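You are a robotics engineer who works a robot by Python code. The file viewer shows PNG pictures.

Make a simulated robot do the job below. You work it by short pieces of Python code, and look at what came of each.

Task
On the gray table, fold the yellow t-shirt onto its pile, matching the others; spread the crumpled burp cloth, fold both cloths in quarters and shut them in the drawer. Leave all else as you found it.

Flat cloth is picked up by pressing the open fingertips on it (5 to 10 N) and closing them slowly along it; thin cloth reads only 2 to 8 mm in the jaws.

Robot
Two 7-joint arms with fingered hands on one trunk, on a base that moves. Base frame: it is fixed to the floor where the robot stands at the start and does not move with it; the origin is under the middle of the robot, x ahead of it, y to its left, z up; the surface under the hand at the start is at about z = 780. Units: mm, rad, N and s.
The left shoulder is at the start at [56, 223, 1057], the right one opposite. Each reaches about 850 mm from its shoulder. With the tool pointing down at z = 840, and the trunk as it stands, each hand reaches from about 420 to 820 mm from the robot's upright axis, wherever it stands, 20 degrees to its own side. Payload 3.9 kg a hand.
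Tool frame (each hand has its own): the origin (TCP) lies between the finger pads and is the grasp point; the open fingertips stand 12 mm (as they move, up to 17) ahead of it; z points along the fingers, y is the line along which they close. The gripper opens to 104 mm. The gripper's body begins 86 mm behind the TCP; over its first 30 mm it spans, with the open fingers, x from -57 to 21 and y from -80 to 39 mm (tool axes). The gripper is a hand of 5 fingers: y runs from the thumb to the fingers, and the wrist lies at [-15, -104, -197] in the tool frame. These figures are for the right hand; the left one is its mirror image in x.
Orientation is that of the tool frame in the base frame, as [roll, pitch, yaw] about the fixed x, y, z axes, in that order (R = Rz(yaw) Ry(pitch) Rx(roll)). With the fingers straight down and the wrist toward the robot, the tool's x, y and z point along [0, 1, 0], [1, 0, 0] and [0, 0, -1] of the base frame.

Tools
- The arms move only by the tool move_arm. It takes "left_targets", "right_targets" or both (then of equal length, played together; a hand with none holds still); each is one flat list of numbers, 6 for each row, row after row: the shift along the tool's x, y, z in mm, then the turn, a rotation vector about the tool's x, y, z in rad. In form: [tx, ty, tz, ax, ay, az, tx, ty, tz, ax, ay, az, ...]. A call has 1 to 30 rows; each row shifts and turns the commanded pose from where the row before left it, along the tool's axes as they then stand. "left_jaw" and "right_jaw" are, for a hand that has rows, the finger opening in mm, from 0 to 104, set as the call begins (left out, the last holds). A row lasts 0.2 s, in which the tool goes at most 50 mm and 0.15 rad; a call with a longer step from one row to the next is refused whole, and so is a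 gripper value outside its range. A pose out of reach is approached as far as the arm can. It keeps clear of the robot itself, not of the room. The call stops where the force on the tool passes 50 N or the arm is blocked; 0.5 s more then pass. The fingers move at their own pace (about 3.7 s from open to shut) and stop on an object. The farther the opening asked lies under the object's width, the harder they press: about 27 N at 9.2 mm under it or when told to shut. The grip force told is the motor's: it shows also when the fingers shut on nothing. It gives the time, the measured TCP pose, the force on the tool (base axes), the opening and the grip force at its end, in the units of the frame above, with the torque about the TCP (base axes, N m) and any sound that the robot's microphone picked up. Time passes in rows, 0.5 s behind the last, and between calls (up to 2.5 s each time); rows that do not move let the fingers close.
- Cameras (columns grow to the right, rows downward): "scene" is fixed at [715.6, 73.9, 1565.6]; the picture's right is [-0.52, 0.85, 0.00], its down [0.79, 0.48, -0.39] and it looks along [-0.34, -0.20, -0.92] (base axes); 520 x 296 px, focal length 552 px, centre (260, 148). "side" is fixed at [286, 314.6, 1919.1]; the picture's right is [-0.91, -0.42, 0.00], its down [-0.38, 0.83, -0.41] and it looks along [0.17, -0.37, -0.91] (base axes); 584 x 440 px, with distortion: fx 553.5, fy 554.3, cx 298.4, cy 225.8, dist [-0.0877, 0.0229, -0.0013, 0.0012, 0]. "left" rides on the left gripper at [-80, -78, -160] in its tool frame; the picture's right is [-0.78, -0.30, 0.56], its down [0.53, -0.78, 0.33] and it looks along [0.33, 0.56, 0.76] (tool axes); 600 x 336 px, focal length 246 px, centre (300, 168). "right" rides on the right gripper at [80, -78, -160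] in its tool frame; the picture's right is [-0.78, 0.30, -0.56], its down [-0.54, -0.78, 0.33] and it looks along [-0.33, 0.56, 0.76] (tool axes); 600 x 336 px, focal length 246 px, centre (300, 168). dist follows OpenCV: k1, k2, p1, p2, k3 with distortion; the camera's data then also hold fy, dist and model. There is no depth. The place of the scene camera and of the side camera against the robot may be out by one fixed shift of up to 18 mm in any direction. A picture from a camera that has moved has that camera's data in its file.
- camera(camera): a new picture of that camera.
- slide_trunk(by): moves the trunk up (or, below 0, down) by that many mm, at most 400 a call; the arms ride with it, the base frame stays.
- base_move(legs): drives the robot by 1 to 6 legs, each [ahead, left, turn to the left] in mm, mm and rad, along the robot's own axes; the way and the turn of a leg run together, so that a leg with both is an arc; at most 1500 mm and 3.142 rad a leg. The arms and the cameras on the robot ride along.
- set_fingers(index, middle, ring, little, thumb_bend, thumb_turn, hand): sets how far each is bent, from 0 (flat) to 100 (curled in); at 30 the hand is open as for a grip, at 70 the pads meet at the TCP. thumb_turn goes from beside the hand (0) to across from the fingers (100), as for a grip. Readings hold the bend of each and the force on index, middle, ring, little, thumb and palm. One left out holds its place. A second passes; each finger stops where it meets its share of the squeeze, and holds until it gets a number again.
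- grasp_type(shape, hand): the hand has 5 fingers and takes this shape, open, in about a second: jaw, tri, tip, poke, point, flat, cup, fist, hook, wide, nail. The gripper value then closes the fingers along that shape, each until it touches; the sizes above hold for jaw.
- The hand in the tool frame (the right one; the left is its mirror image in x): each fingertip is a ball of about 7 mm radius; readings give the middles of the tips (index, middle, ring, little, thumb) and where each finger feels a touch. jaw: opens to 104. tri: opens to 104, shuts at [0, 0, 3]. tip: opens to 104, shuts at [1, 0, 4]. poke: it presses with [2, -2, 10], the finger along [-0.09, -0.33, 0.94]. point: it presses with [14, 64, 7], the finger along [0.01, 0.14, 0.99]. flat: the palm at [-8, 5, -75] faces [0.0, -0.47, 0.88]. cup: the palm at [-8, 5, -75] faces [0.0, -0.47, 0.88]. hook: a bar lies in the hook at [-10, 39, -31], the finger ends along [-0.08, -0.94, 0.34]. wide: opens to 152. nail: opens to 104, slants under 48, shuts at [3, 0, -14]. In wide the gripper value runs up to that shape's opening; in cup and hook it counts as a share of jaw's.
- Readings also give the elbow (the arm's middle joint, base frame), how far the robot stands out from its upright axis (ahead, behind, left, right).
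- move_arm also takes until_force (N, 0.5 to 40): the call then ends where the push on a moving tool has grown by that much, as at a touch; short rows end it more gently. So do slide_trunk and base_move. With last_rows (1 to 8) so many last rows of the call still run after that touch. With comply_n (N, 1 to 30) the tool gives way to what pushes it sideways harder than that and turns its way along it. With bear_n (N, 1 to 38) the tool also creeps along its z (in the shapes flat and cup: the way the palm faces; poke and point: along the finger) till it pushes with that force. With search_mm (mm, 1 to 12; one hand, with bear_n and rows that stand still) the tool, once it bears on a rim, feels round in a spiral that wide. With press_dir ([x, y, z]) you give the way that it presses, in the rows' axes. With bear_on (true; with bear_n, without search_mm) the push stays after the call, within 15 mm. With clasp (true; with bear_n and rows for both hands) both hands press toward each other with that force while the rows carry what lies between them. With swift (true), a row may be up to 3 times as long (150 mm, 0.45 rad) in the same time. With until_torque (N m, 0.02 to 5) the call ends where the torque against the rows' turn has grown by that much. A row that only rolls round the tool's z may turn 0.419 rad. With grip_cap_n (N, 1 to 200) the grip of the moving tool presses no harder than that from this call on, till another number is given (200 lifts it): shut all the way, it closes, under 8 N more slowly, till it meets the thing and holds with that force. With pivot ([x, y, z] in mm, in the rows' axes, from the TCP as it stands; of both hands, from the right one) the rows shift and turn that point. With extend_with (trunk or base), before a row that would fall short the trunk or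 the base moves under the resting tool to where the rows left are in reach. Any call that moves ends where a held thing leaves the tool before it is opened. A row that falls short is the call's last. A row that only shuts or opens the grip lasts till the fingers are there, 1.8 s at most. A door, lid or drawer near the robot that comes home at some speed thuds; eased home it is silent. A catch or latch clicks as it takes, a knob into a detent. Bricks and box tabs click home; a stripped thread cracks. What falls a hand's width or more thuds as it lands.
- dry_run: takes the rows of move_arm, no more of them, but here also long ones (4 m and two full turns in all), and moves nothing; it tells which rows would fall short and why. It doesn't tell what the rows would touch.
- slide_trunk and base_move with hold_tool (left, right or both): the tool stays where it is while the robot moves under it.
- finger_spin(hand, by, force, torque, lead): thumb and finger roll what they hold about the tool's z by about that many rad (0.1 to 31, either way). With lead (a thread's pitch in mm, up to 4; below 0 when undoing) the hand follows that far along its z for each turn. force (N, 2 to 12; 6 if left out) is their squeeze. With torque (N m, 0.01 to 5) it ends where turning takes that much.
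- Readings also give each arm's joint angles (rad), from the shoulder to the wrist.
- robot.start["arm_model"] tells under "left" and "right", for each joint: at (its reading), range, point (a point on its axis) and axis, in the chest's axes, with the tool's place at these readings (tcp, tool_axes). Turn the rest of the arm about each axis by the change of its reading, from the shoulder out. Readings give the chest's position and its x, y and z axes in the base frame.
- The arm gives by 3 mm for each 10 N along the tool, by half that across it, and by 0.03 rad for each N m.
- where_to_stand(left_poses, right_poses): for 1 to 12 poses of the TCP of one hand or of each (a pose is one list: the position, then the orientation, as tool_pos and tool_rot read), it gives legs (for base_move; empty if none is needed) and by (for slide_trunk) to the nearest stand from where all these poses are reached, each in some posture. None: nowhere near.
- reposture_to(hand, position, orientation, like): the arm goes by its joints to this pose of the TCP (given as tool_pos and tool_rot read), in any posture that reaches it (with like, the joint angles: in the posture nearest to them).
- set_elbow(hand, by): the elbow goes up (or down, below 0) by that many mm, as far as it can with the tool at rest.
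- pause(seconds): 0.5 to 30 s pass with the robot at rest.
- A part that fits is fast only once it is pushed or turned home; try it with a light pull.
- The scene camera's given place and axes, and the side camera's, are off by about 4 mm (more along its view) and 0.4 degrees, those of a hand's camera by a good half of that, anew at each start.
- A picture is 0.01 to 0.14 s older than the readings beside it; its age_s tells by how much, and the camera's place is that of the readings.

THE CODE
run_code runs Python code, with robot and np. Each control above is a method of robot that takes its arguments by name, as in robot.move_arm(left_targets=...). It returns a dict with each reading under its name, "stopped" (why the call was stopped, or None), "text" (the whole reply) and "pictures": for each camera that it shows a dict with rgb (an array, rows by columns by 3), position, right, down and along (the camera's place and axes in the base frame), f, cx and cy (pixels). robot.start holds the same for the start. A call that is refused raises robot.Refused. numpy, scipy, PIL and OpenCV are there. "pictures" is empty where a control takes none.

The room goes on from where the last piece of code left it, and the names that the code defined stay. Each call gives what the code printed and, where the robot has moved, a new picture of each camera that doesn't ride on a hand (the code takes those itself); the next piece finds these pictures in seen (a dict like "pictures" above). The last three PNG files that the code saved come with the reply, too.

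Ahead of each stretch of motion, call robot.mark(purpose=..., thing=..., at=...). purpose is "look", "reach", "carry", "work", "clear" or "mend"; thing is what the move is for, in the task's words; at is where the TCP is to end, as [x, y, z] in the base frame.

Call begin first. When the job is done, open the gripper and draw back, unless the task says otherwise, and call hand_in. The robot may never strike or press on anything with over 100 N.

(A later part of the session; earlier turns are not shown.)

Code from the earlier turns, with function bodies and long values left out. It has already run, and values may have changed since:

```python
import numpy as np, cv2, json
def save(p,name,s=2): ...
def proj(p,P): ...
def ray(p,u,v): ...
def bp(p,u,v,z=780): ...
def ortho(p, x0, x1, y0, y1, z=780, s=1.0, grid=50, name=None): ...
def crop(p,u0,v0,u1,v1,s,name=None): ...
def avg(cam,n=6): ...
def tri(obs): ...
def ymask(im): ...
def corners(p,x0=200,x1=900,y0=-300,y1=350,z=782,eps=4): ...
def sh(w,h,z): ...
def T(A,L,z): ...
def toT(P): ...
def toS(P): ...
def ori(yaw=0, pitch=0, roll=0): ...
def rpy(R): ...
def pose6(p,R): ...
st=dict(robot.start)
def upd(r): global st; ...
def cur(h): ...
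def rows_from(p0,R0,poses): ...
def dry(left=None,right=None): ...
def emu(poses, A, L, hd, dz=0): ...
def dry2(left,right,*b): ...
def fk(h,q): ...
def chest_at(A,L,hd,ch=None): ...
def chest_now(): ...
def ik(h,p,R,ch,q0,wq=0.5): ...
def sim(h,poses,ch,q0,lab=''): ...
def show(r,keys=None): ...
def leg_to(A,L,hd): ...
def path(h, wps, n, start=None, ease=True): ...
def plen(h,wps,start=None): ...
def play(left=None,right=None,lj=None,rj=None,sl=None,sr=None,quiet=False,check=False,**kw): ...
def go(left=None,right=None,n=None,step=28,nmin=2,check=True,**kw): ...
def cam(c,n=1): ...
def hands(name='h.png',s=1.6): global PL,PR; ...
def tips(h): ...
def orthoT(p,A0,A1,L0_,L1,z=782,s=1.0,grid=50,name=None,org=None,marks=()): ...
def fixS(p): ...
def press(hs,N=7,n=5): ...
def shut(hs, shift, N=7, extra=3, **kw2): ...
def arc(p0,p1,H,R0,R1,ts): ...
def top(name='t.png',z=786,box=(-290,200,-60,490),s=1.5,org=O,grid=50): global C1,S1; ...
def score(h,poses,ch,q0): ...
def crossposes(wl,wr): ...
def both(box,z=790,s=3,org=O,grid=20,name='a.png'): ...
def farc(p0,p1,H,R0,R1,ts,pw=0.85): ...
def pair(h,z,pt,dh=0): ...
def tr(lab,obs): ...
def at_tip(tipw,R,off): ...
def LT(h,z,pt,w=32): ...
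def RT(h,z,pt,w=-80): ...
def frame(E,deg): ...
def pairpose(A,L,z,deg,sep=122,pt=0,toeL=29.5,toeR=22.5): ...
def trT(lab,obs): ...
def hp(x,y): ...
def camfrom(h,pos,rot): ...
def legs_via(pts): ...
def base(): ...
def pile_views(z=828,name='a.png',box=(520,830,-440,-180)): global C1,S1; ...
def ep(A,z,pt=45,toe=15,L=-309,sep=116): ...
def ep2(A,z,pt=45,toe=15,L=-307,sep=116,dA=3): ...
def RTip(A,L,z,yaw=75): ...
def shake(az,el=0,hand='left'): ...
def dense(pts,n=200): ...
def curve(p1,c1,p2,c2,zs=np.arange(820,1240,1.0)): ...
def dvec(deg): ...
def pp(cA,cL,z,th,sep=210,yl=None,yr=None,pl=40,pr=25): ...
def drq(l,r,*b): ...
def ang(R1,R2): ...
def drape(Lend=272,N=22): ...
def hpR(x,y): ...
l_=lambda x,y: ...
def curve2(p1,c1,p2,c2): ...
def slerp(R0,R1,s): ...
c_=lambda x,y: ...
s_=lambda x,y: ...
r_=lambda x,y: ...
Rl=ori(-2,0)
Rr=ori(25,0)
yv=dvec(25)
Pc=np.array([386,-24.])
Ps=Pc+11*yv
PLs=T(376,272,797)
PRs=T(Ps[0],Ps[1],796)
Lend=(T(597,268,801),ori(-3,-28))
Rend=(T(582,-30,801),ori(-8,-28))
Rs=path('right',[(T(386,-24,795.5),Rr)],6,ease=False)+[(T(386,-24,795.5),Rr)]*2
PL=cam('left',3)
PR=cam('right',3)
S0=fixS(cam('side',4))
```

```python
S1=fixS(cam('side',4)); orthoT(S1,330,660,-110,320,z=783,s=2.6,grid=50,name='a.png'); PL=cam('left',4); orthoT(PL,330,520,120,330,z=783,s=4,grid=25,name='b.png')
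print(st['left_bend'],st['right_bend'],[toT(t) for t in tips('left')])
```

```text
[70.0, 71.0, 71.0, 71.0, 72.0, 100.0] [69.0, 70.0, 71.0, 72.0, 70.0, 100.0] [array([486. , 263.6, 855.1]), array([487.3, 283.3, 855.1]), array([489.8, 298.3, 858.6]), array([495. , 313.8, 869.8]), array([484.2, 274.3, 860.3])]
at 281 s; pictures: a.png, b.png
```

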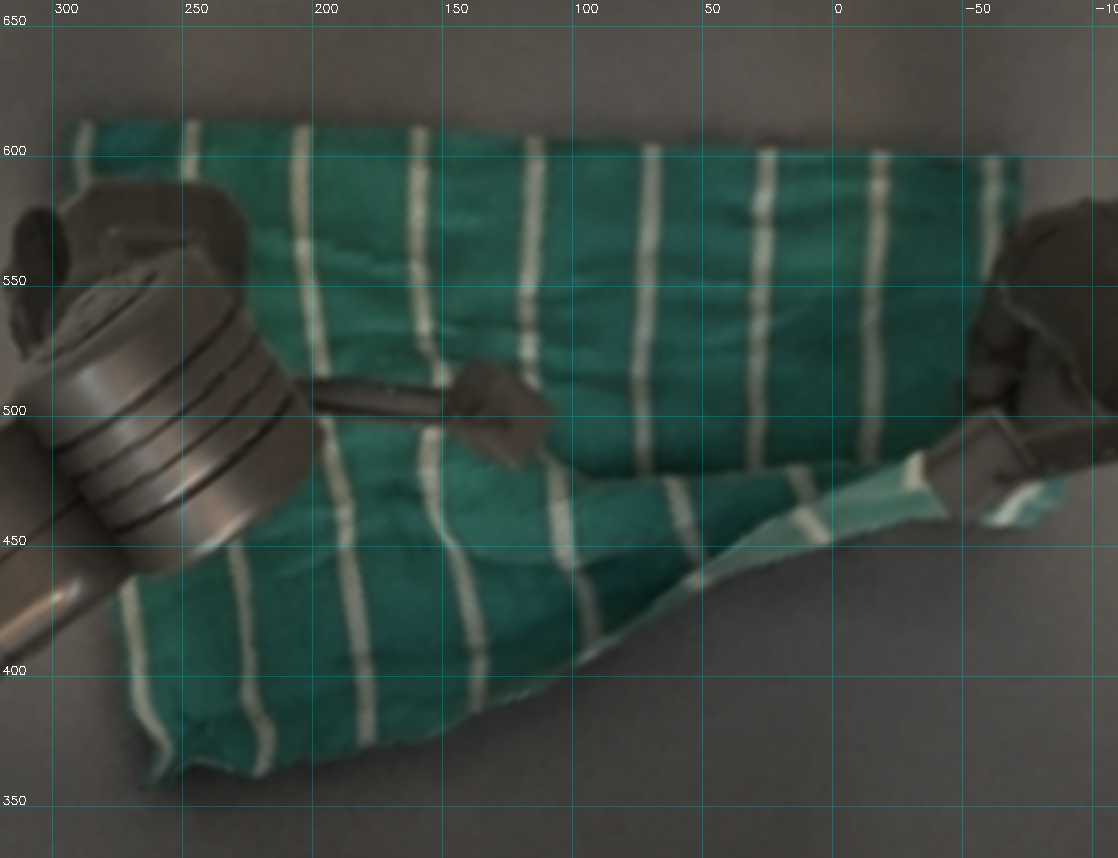

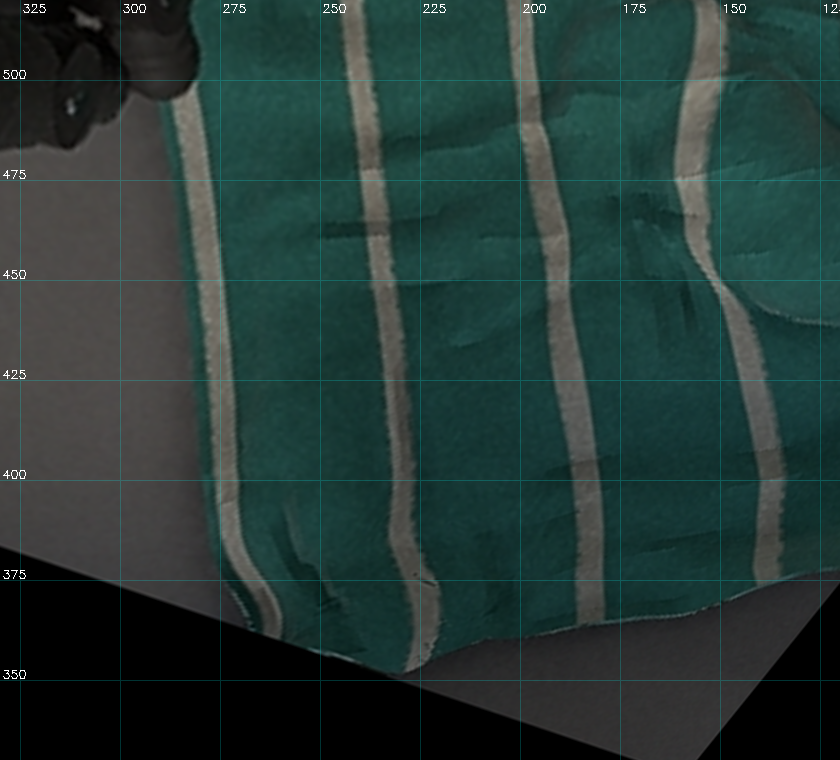

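```python
Rl=ori(5,0); PLs=T(391,249,797)
robot.mark(purpose='mend',thing='near left corner of the burp cloth (pinch missed)',at=list(map(float,PLs)))
r=go(left=[(T(410,253,838),ori(3,-3)),(T(392,249,815),Rl),(PLs,Rl)],n=9,lj=36,quiet=True)
PL=cam('left',3); crop(PL,230,150,410,310,5,'a.png')
print([toT(t) for t in tips('left')])
```

```text
[array([416.1, 244. , 792.2]), array([416.3, 261.7, 792.3]), array([413.9, 277.9, 796.1]), array([414.8, 293.6, 808.5]), array([364.2, 245.8, 793.3])]
at 283 s; pictures: scene, side, a.png
```

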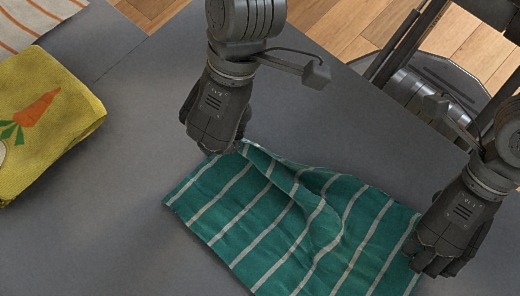

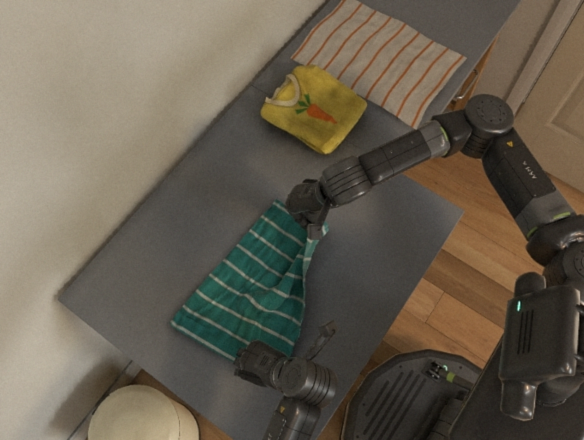

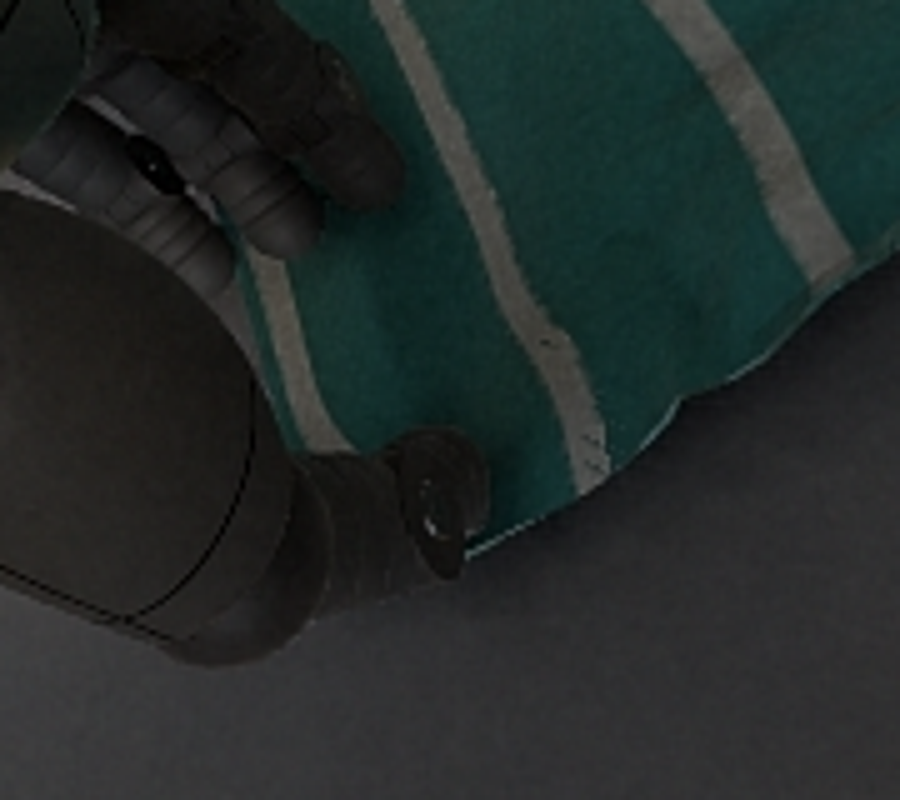

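```python
press(['left'],N=8,n=4)
shut(['left'],{'left':10},N=8)
PL=cam('left',3); crop(PL,230,150,410,310,5,'a.png')
print(st['left_bend'],[toT(t) for t in tips('left')])
```

```text
t 284.2 stopped: None
  left T [390.9 248.1 792.5] S [-137.6  342.4] rot [-3.142, 0.002, 1.477] F [-0.7, 1.1, 8.8] w 36.1 gf 0.1 ff [0.1, 0.0, 0.1, 0.1, 0.0, 0.1] elb [207. 543. 943.]
  right T [475.7 -29.3 861. ] S [-52.8  65. ] rot [-2.918, -0.005, 1.535] F [-0.3, 0.0, -0.3] w 0.0 gf 27.1 ff [0.0, 0.0, 0.0, 0.0, 0.0, 0.0] elb [ 279. -320. 1042.]
   left_mean force [-0.22, 0.65, 5.84]
   right_mean force [-0.17, -0.05, -0.28]
   left joints allow a turn about the tool's z of [4.363, -1.396]
t 286.4 stopped: None
  left T [400.9 248.9 793.1] S [-127.7  343.2] rot [-3.142, 0.002, 1.477] F [-1.1, 0.3, 6.6] w 0.0 gf 26.7 ff [0.0, 0.0, 0.0, 0.0, 0.1, 0.0] elb [208. 542. 943.]
  right T [475.5 -29.3 861.4] S [-53.   64.9] rot [-2.918, -0.005, 1.535] F [-0.3, -0.2, -0.4] w 0.0 gf 26.9 ff [0.0, 0.0, 0.1, 0.1, 0.0, 0.0] elb [ 279. -321. 1042.]
   left_mean force [-0.94, -0.02, 8.42]
   right_mean force [-0.2, -0.03, -0.44]
   left joints allow a turn about the tool's z of [4.189, -1.571]
[69.0, 71.0, 72.0, 72.0, 70.0, 100.0] [array([404.5, 243.3, 788.9]), array([402.4, 259.4, 788.5]), array([398.3, 276.2, 793.1]), array([398. , 291.5, 804.3]), array([391.6, 249. , 789. ])]
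at 286 s; pictures: scene, side, a.png
```

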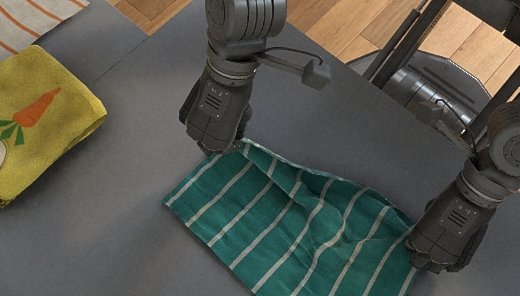

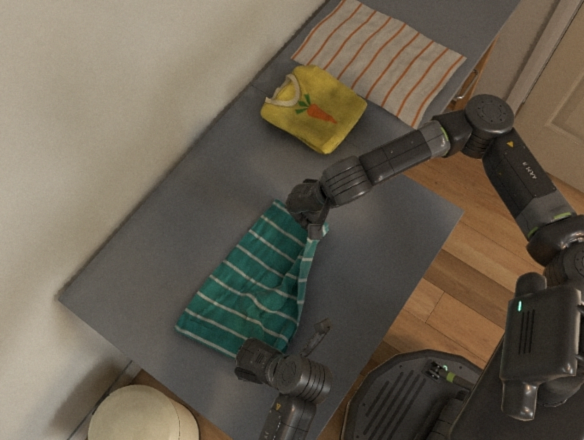

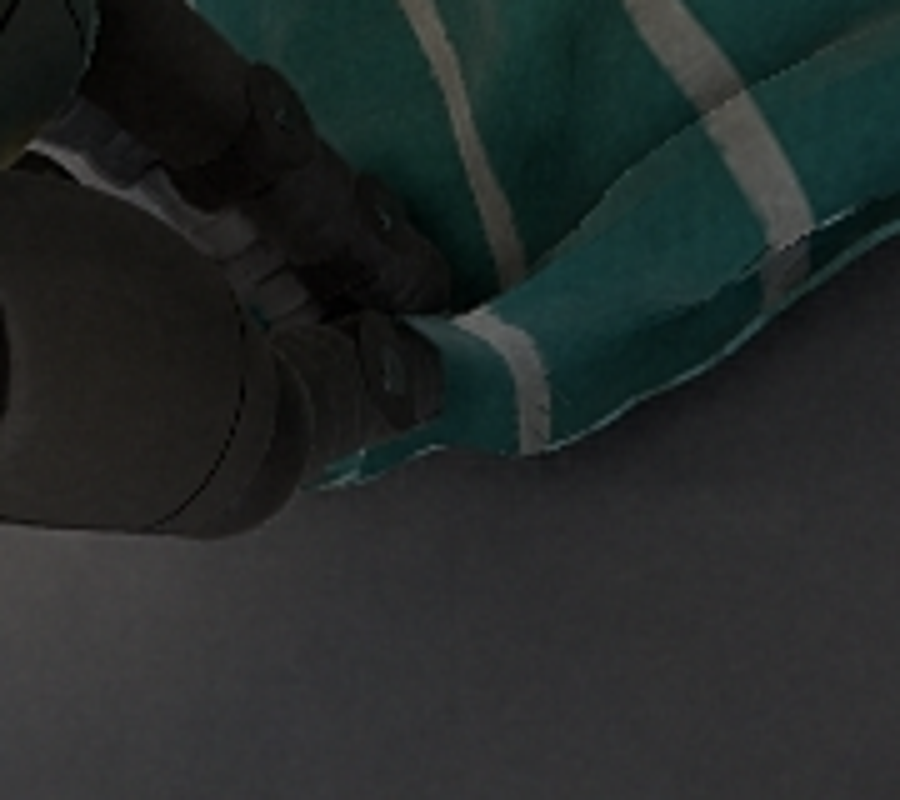

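```python
robot.mark(purpose='work',thing='fold the teal burp cloth in half',at=list(map(float,T(575,270,801))))
r=go(left=[(T(408,254,816),ori(4,-1)),(T(435,263,843),ori(1,-5)),(T(488,272,858),ori(-2,-13))],
     right=[(T(480,-29,858),ori(7,-13))],n=9)
hands('h.png')
S1=fixS(cam('side',4)); orthoT(S1,330,660,-110,320,z=783,s=2.6,grid=50,name='a.png')
```

```text
t 288.7 stopped: None
  left T [487.9 271.7 855.2] S [-40.7 365.9] rot [-2.916, 0.002, 1.349] F [0.1, -0.2, -0.3] w 0.0 gf 27.1 ff [0.0, 0.0, 0.0, 0.0, 0.1, 0.0] elb [250. 517. 983.]
  right T [480.  -28.3 858.4] S [-48.5  66. ] rot [-2.909, 0.002, 1.508] F [-0.7, 0.1, 0.1] w 0.0 gf 27.3 ff [0.1, 0.0, 0.1, 0.0, 0.0, 0.0] elb [ 281. -316. 1042.]
   left joints allow a turn about the tool's z of [2.269, -2.269]
   right joints allow a turn about the tool's z of [2.269, -2.269]
at 289 s; pictures: scene, side, h.png, a.png
```

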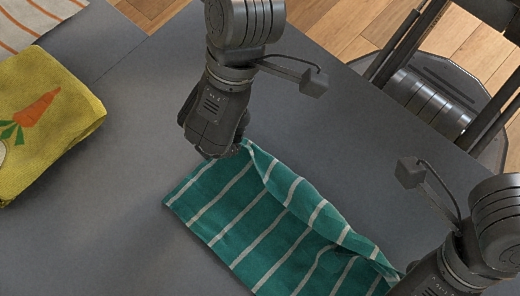

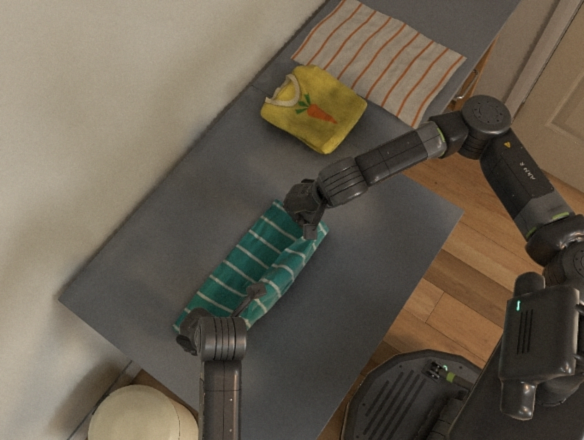

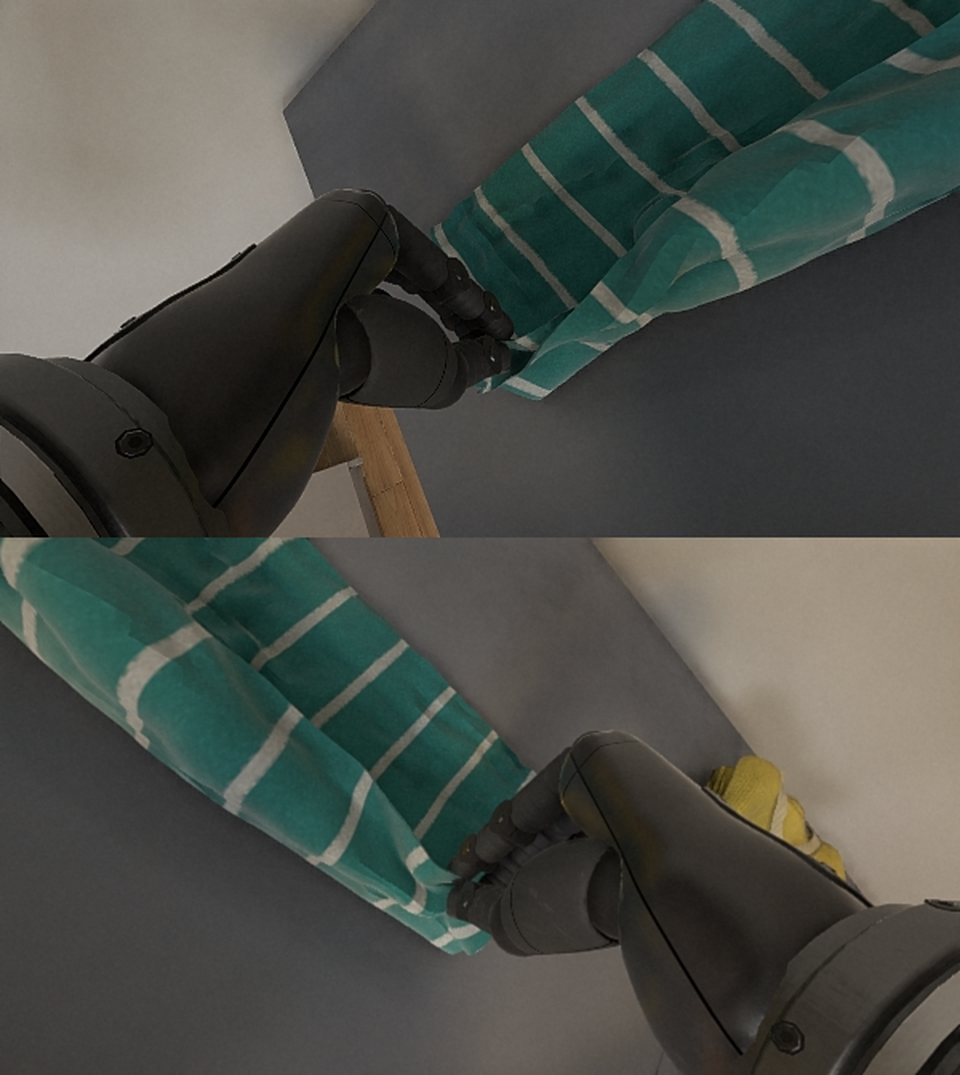

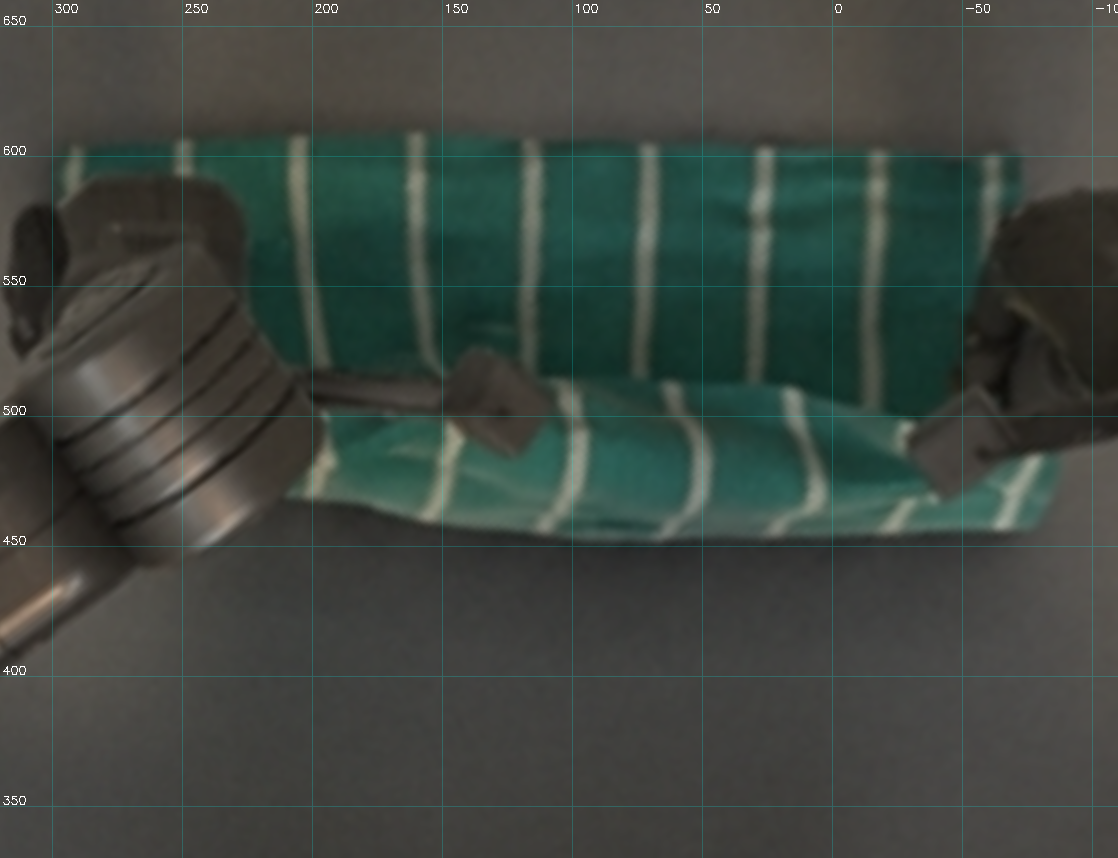

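```python
Le=T(569,272,804); Re=T(581,-31,804)
robot.mark(purpose='work',thing='fold the teal burp cloth in half',at=list(map(float,Le)))
r=go(left=[(T(532,272,840),ori(-2,-21)),(T(558,272,817),ori(-2,-27)),(Le,ori(-2,-30))],
     right=[(T(535,-30,840),ori(0,-21)),(T(568,-31,817),ori(-4,-27)),(Re,ori(-6,-30))],n=9)
hands('h.png')
top('t.png',z=786,box=(400,700,-160,360),s=1.6,org=np.zeros(3))
```

```text
t 291.4 stopped: None
  left T [569.1 273.  803.7] S [ 40.6 367.2] rot [-2.621, -0.005, 1.35] F [0.5, 0.0, -0.1] w 0.0 gf 27.0 ff [0.1, 0.1, 0.0, 0.0, 0.1, 0.0] elb [307. 425. 990.]
  right T [581.4 -31.4 804. ] S [52.8 62.9] rot [-2.627, 0.0, 1.278] F [-0.5, -0.4, 0.2] w 0.0 gf 27.5 ff [0.1, 0.0, 0.0, 0.0, 0.0, 0.0] elb [ 325. -208. 1023.]
   left joints allow a turn about the tool's z of [0.873, -1.222]
   right joints allow a turn about the tool's z of [0.698, -1.047]
at 291 s; pictures: scene, side, h.png, t.png
```

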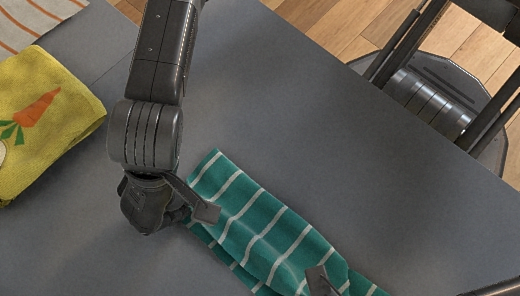

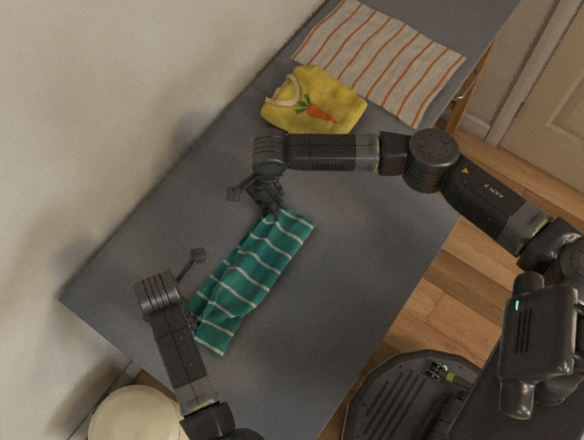

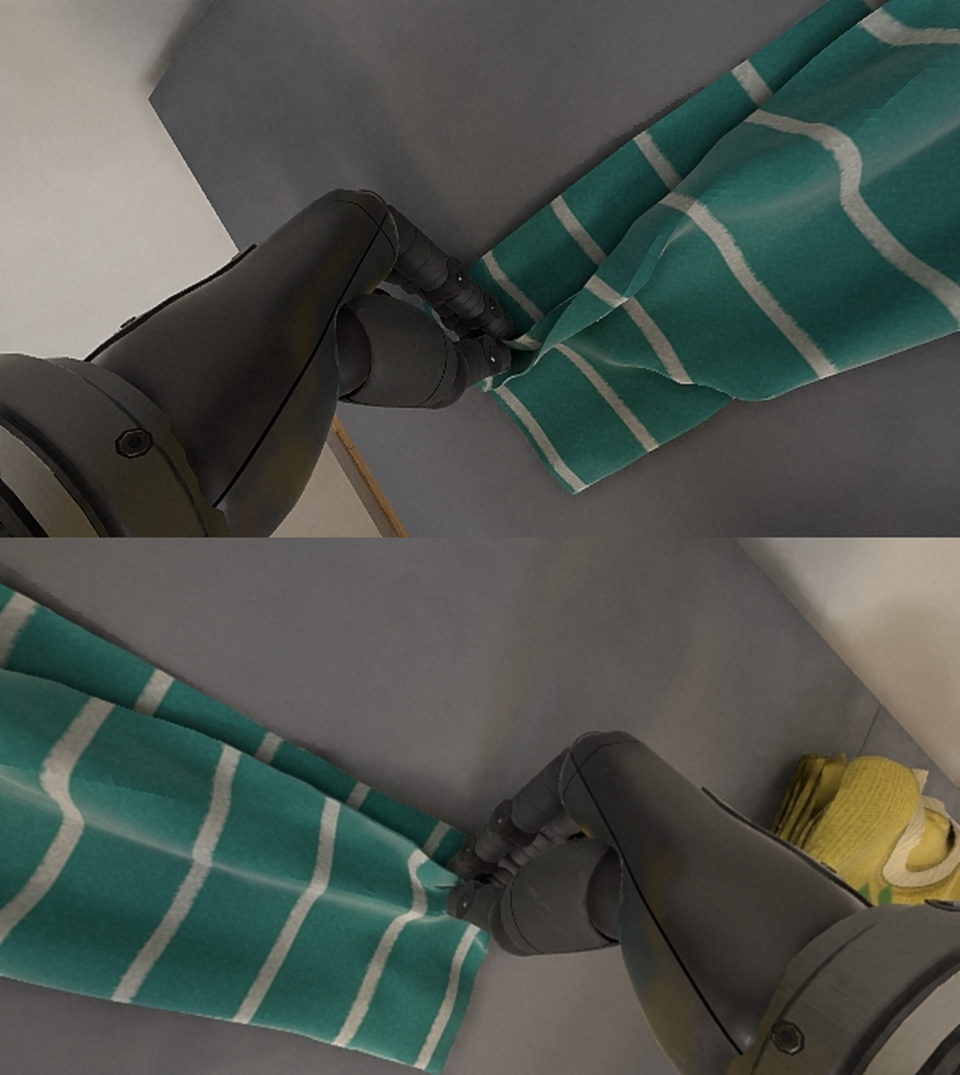

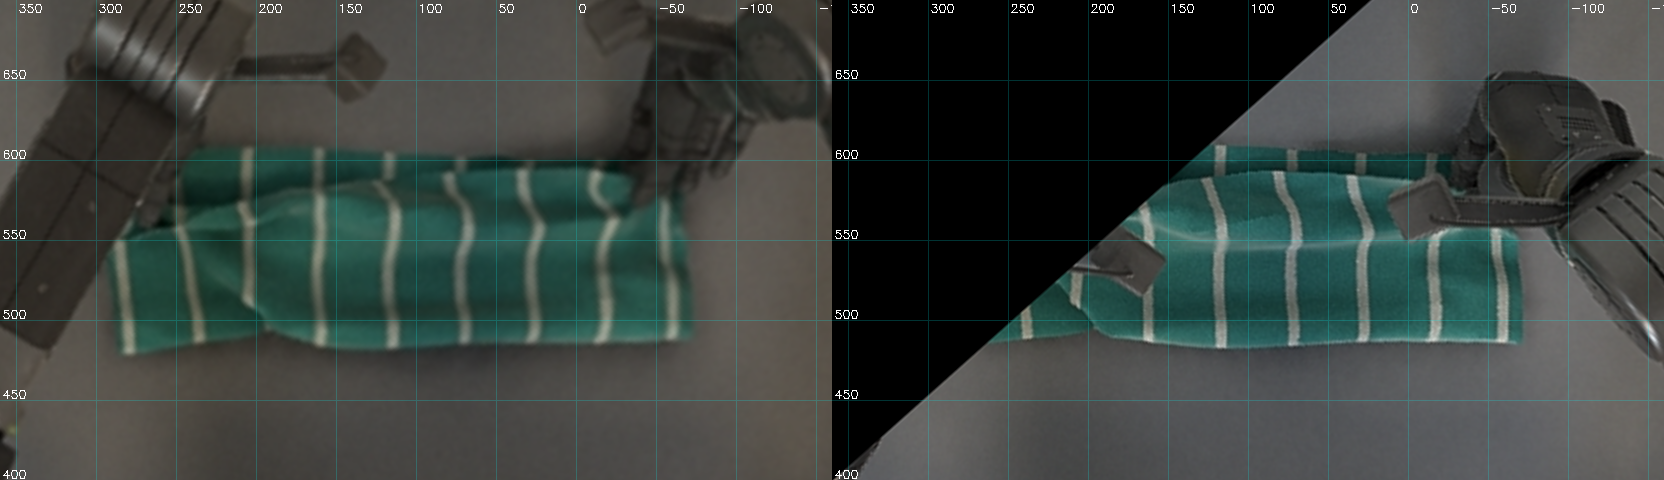

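```python
al=toT(cur('left')[0]); ar=toT(cur('right')[0]); 
ds=[(1,0,0),(3,0,1),(8,0,1),(15,0,0),(23,0,-1),(31,0,-1),(38,0,2),(42,0,14),(42,0,32),(40,0,50)]
pts=[-30,-30,-29,-27,-24,-21,-18,-15,-12,-10]
robot.mark(purpose='clear',thing='teal burp cloth',at=list(map(float,T(*(al+ds[-1])))))
Ls=[(T(*(al+np.array(d_)*[1.15,1,1])),ori(-2,p_)) for d_,p_ in zip(ds,pts)]
Rs=[(T(*(ar+d_)),ori(-6,p_)) for d_,p_ in zip(ds,pts)]
r=play(left=Ls,right=Rs,lj=16,rj=16,check=True)
hands('h.png')
top('t.png',z=786,box=(400,700,-160,360),s=1.6,org=np.zeros(3))
```

```text
t 294.6 stopped: None
  left T [615.  273.2 853.6] S [ 86.5 367.4] rot [-2.958, 0.002, 1.355] F [0.4, 0.1, -0.4] w 14.6 gf 0.0 ff [0.0, 0.0, 0.0, 0.1, 0.1, 0.1] elb [ 298.  452. 1004.]
  right T [620.6 -31.7 854.3] S [92.  62.5] rot [-2.964, 0.0, 1.288] F [-0.2, 0.1, -0.5] w 18.2 gf 0.0 ff [0.0, 0.0, 0.0, 0.0, 0.1, 0.0] elb [ 319. -237. 1047.]
   left joints allow a turn about the tool's z of [1.222, -1.396]
   right joints allow a turn about the tool's z of [1.047, -1.222]
at 295 s; pictures: scene, side, h.png, t.png
```

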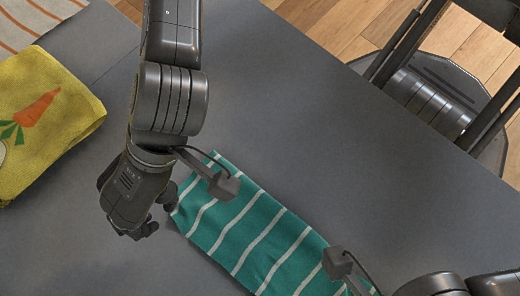

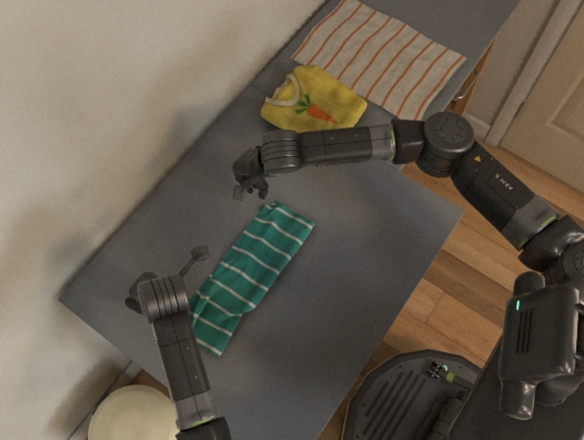

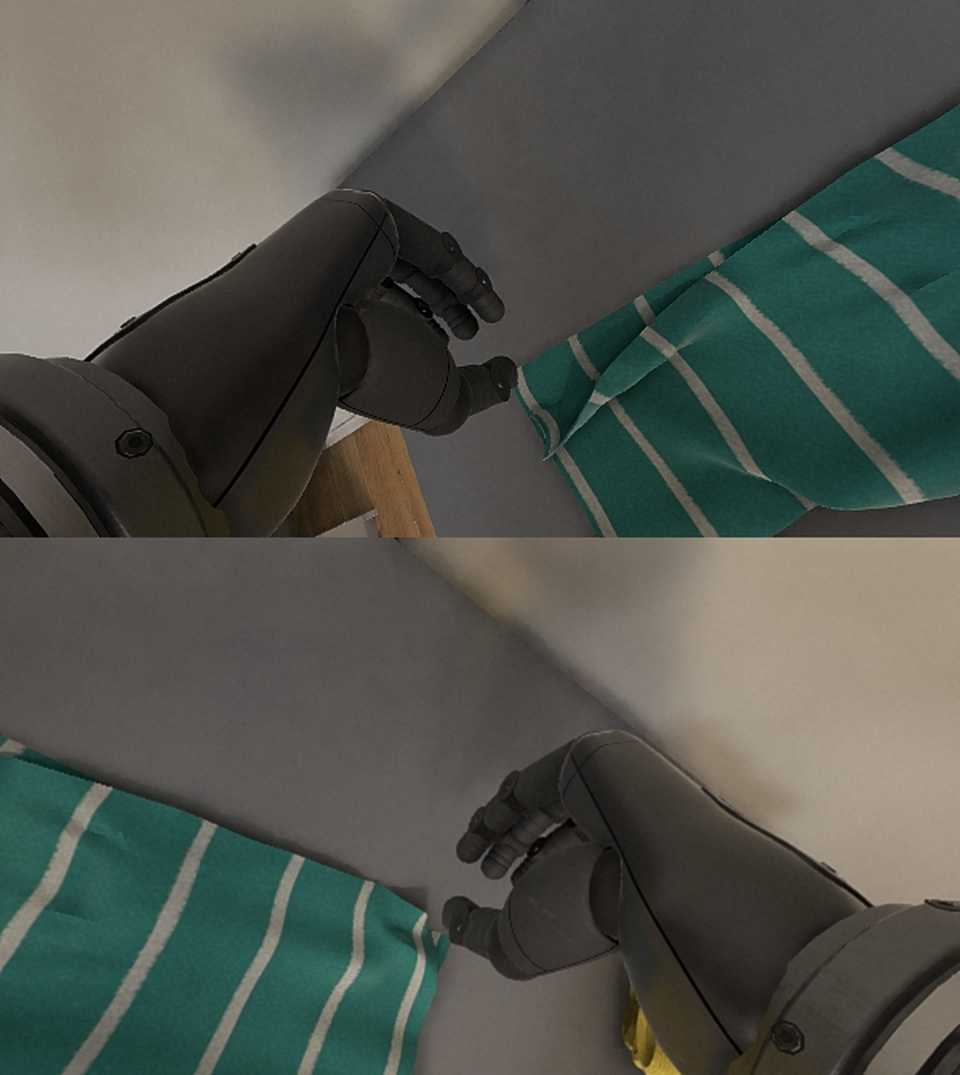

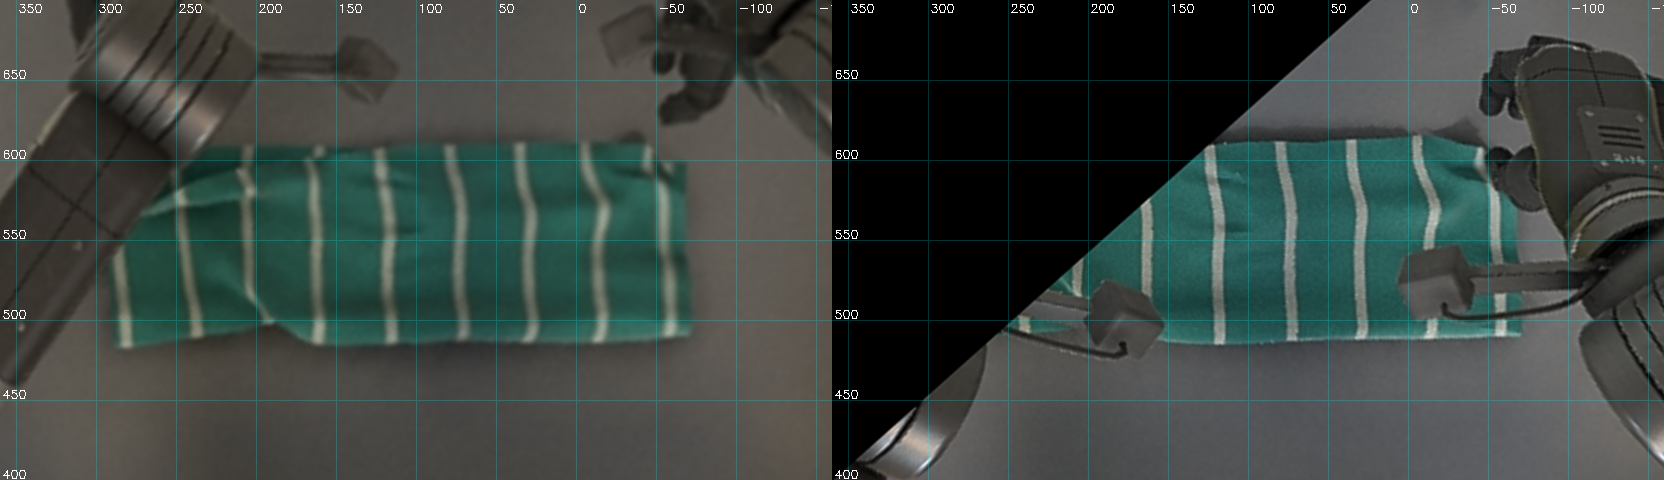

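```python
crop(PL,305,140,465,320,6,'a.png'); crop(S1,180,280,250,360,12,'b.png')
```

```text
at 295 s; pictures: a.png, b.png
```

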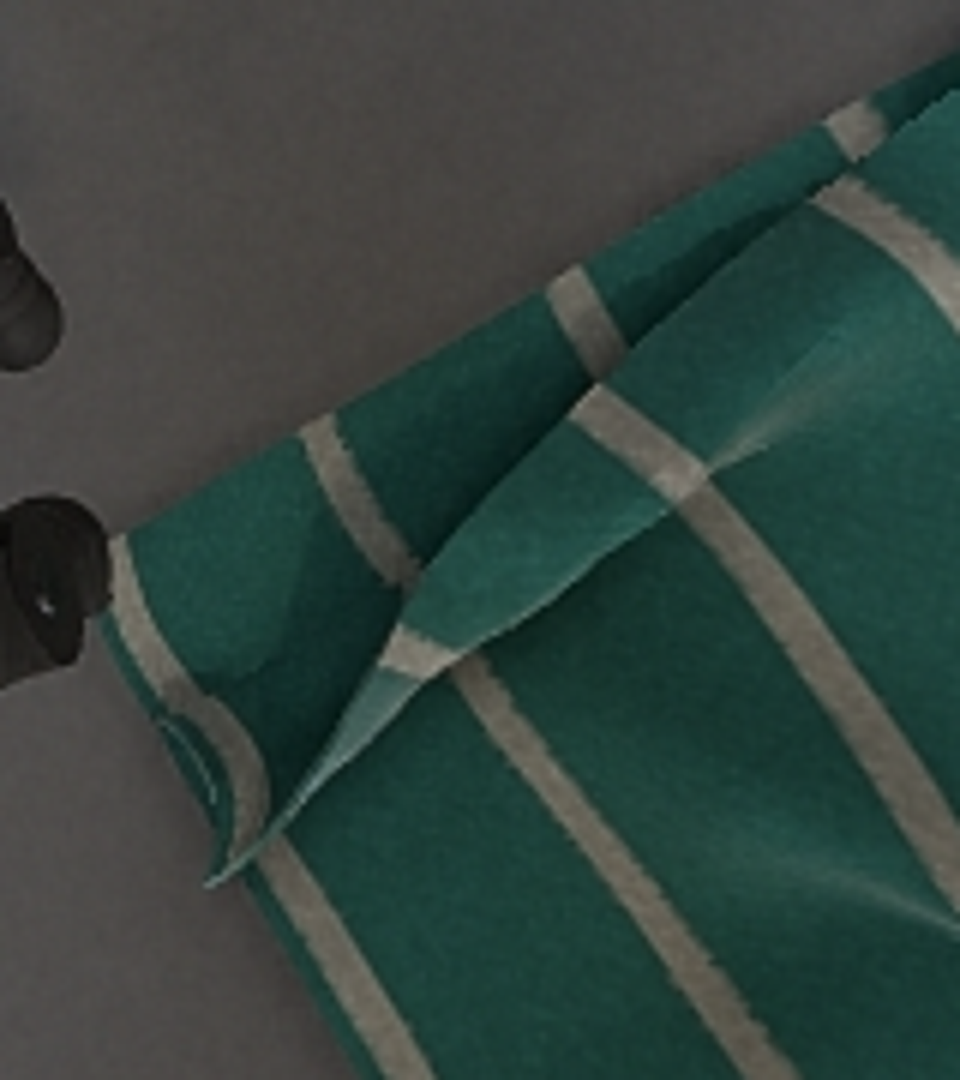

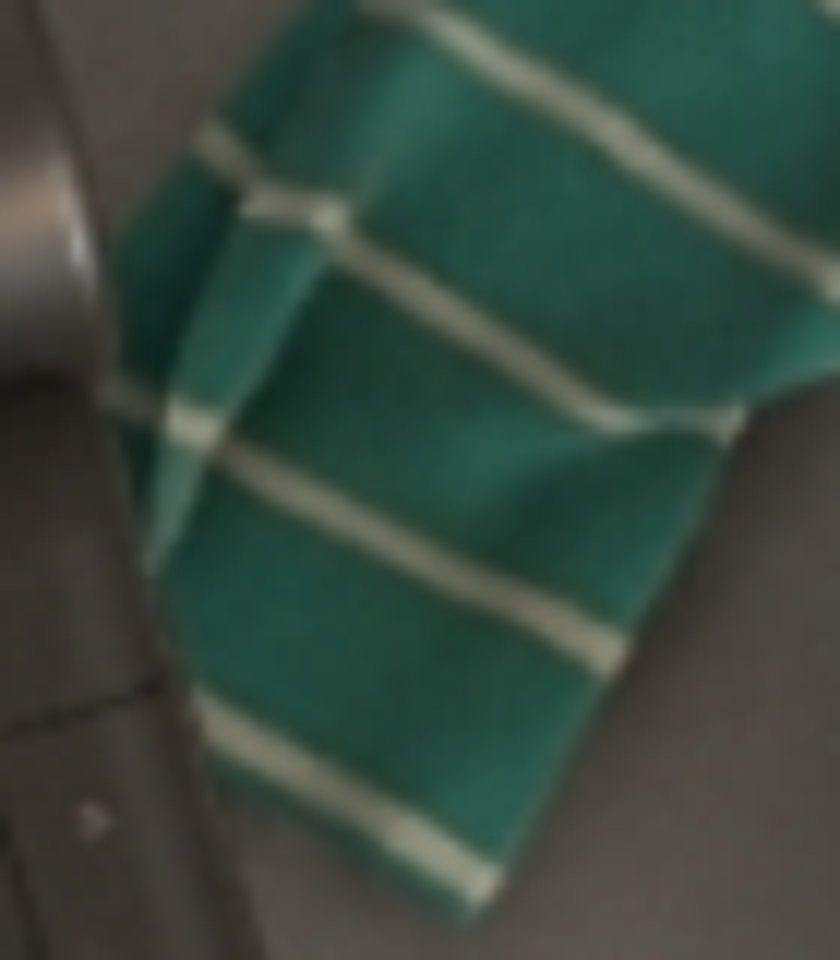

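```python
l_=lambda x,y:(PL,305+x/6,140+y/6); s_=lambda x,y:(S1,180+x/12,280+y/12)
trT('s2 end',[l_(392,642),s_(168,418)]); trT('s2 crest',[l_(440,665),s_(215,432)])
trT('s3 end',[l_(585,402),s_(245,208)]); trT('s3 crest',[l_(690,485),s_(332,220)])
trT('s3 bottom',[l_(562,275),s_(200,135)])
for z in (785,800,815): print(z,toT(bp(PL,305+208/6,140+885/6,z=z)), toT(bp(PL,305+200/6,140+705/6,z=z)), toT(bp(PL,305+110/6,140+540/6,z=z)))
orthoT(PL,460,640,150,330,z=785,s=4,grid=25,name='a.png'); orthoT(PR,460,640,-100,120,z=785,s=4,grid=25,name='b.png')
```

```text
s2 end [572.5 251.2 811.1] [[-0.4, -0.2], [0.1, 0.0]]
s2 crest [566.8 248.1 805. ] [[0.4, 0.1], [-0.2, 0.0]]
s3 end [588.4 212.9 801.3] [[-0.6, -0.2], [0.2, 0.0]]
s3 crest [572.2 207.  809.4] [[-0.3, -0.1], [0.1, -0.0]]
s3 bottom [606.3 205.9 792.7] [[-0.3, -0.1], [0.1, 0.0]]
785 [554.6 303.9 785. ] [578.5 291.3 785. ] [608.6 292.4 785. ]
800 [555.2 297.  800. ] [577.6 285.2 800. ] [605.8 286.2 800. ]
815 [555.8 290.1 815. ] [576.7 279.1 815. ] [603. 280. 815.]
at 295 s; pictures: a.png, b.png
```

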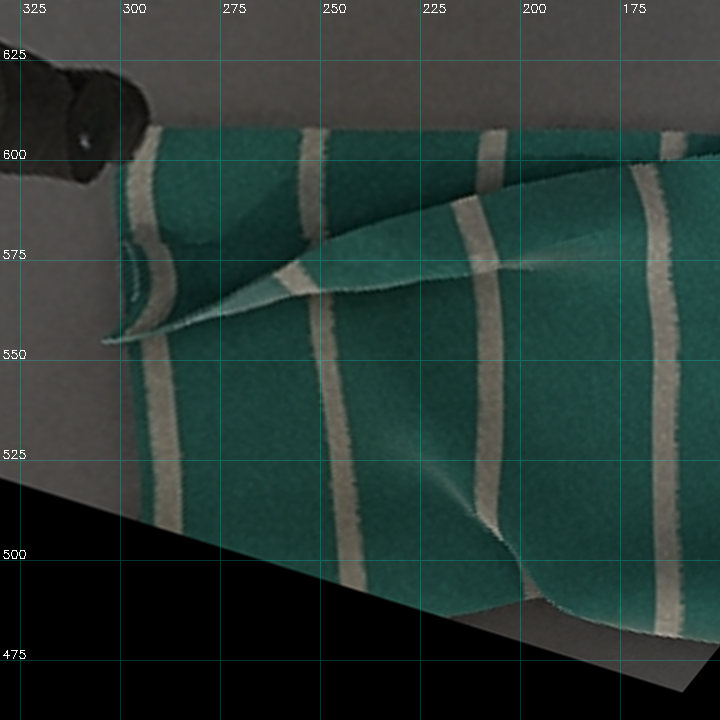

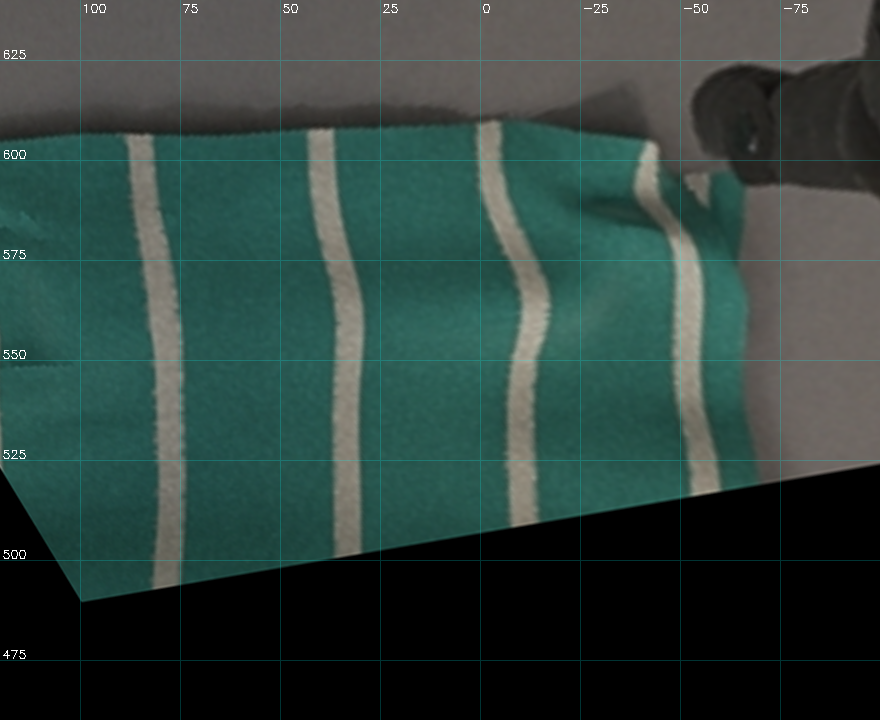

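```python
robot.mark(purpose='work',thing='smooth the corner of the teal burp cloth',at=list(map(float,T(615,272,800))))
Lw=[(T(560,272,850),ori(-2,-3)),(T(522,272,830),ori(-2,3)),(T(516,272,803),ori(-2,5)),(T(540,272,799),ori(-2,5)),(T(580,272,798.5),ori(-2,3)),(T(612,272,799),ori(-4,0)),(T(622,262,822),ori(-10,0)),(T(610,225,858),ori(-25,0))]
Rw=[(T(560,-90,900),ori(5,0)),(T(450,-170,940),ori(20,10))]
r=go(left=Lw,right=Rw,n=22)
hands('h.png')
top('t.png',z=786,box=(400,700,-160,360),s=1.6,org=np.zeros(3))
```

```text
t 300.1 stopped: None
  left T [609.8 224.6 857.8] S [ 81.3 318.8] rot [3.14, -0.005, 0.951] F [0.3, 0.0, -0.5] w 14.6 gf 0.0 ff [0.1, 0.0, 0.1, 0.0, 0.0, 0.0] elb [287. 466. 991.]
  right T [ 449.7 -170.1  939.5] S [-78.8 -75.8] rot [2.969, 0.0, 1.735] F [-0.1, 0.3, -0.1] w 18.2 gf 0.1 ff [0.0, 0.0, 0.0, 0.0, 0.1, 0.0] elb [ 120. -447. 1058.]
   left joints allow a turn about the tool's z of [1.222, -2.094]
   right joints allow a turn about the tool's z of [2.618, -3.491]
at 300 s; pictures: scene, side, h.png, t.png
```

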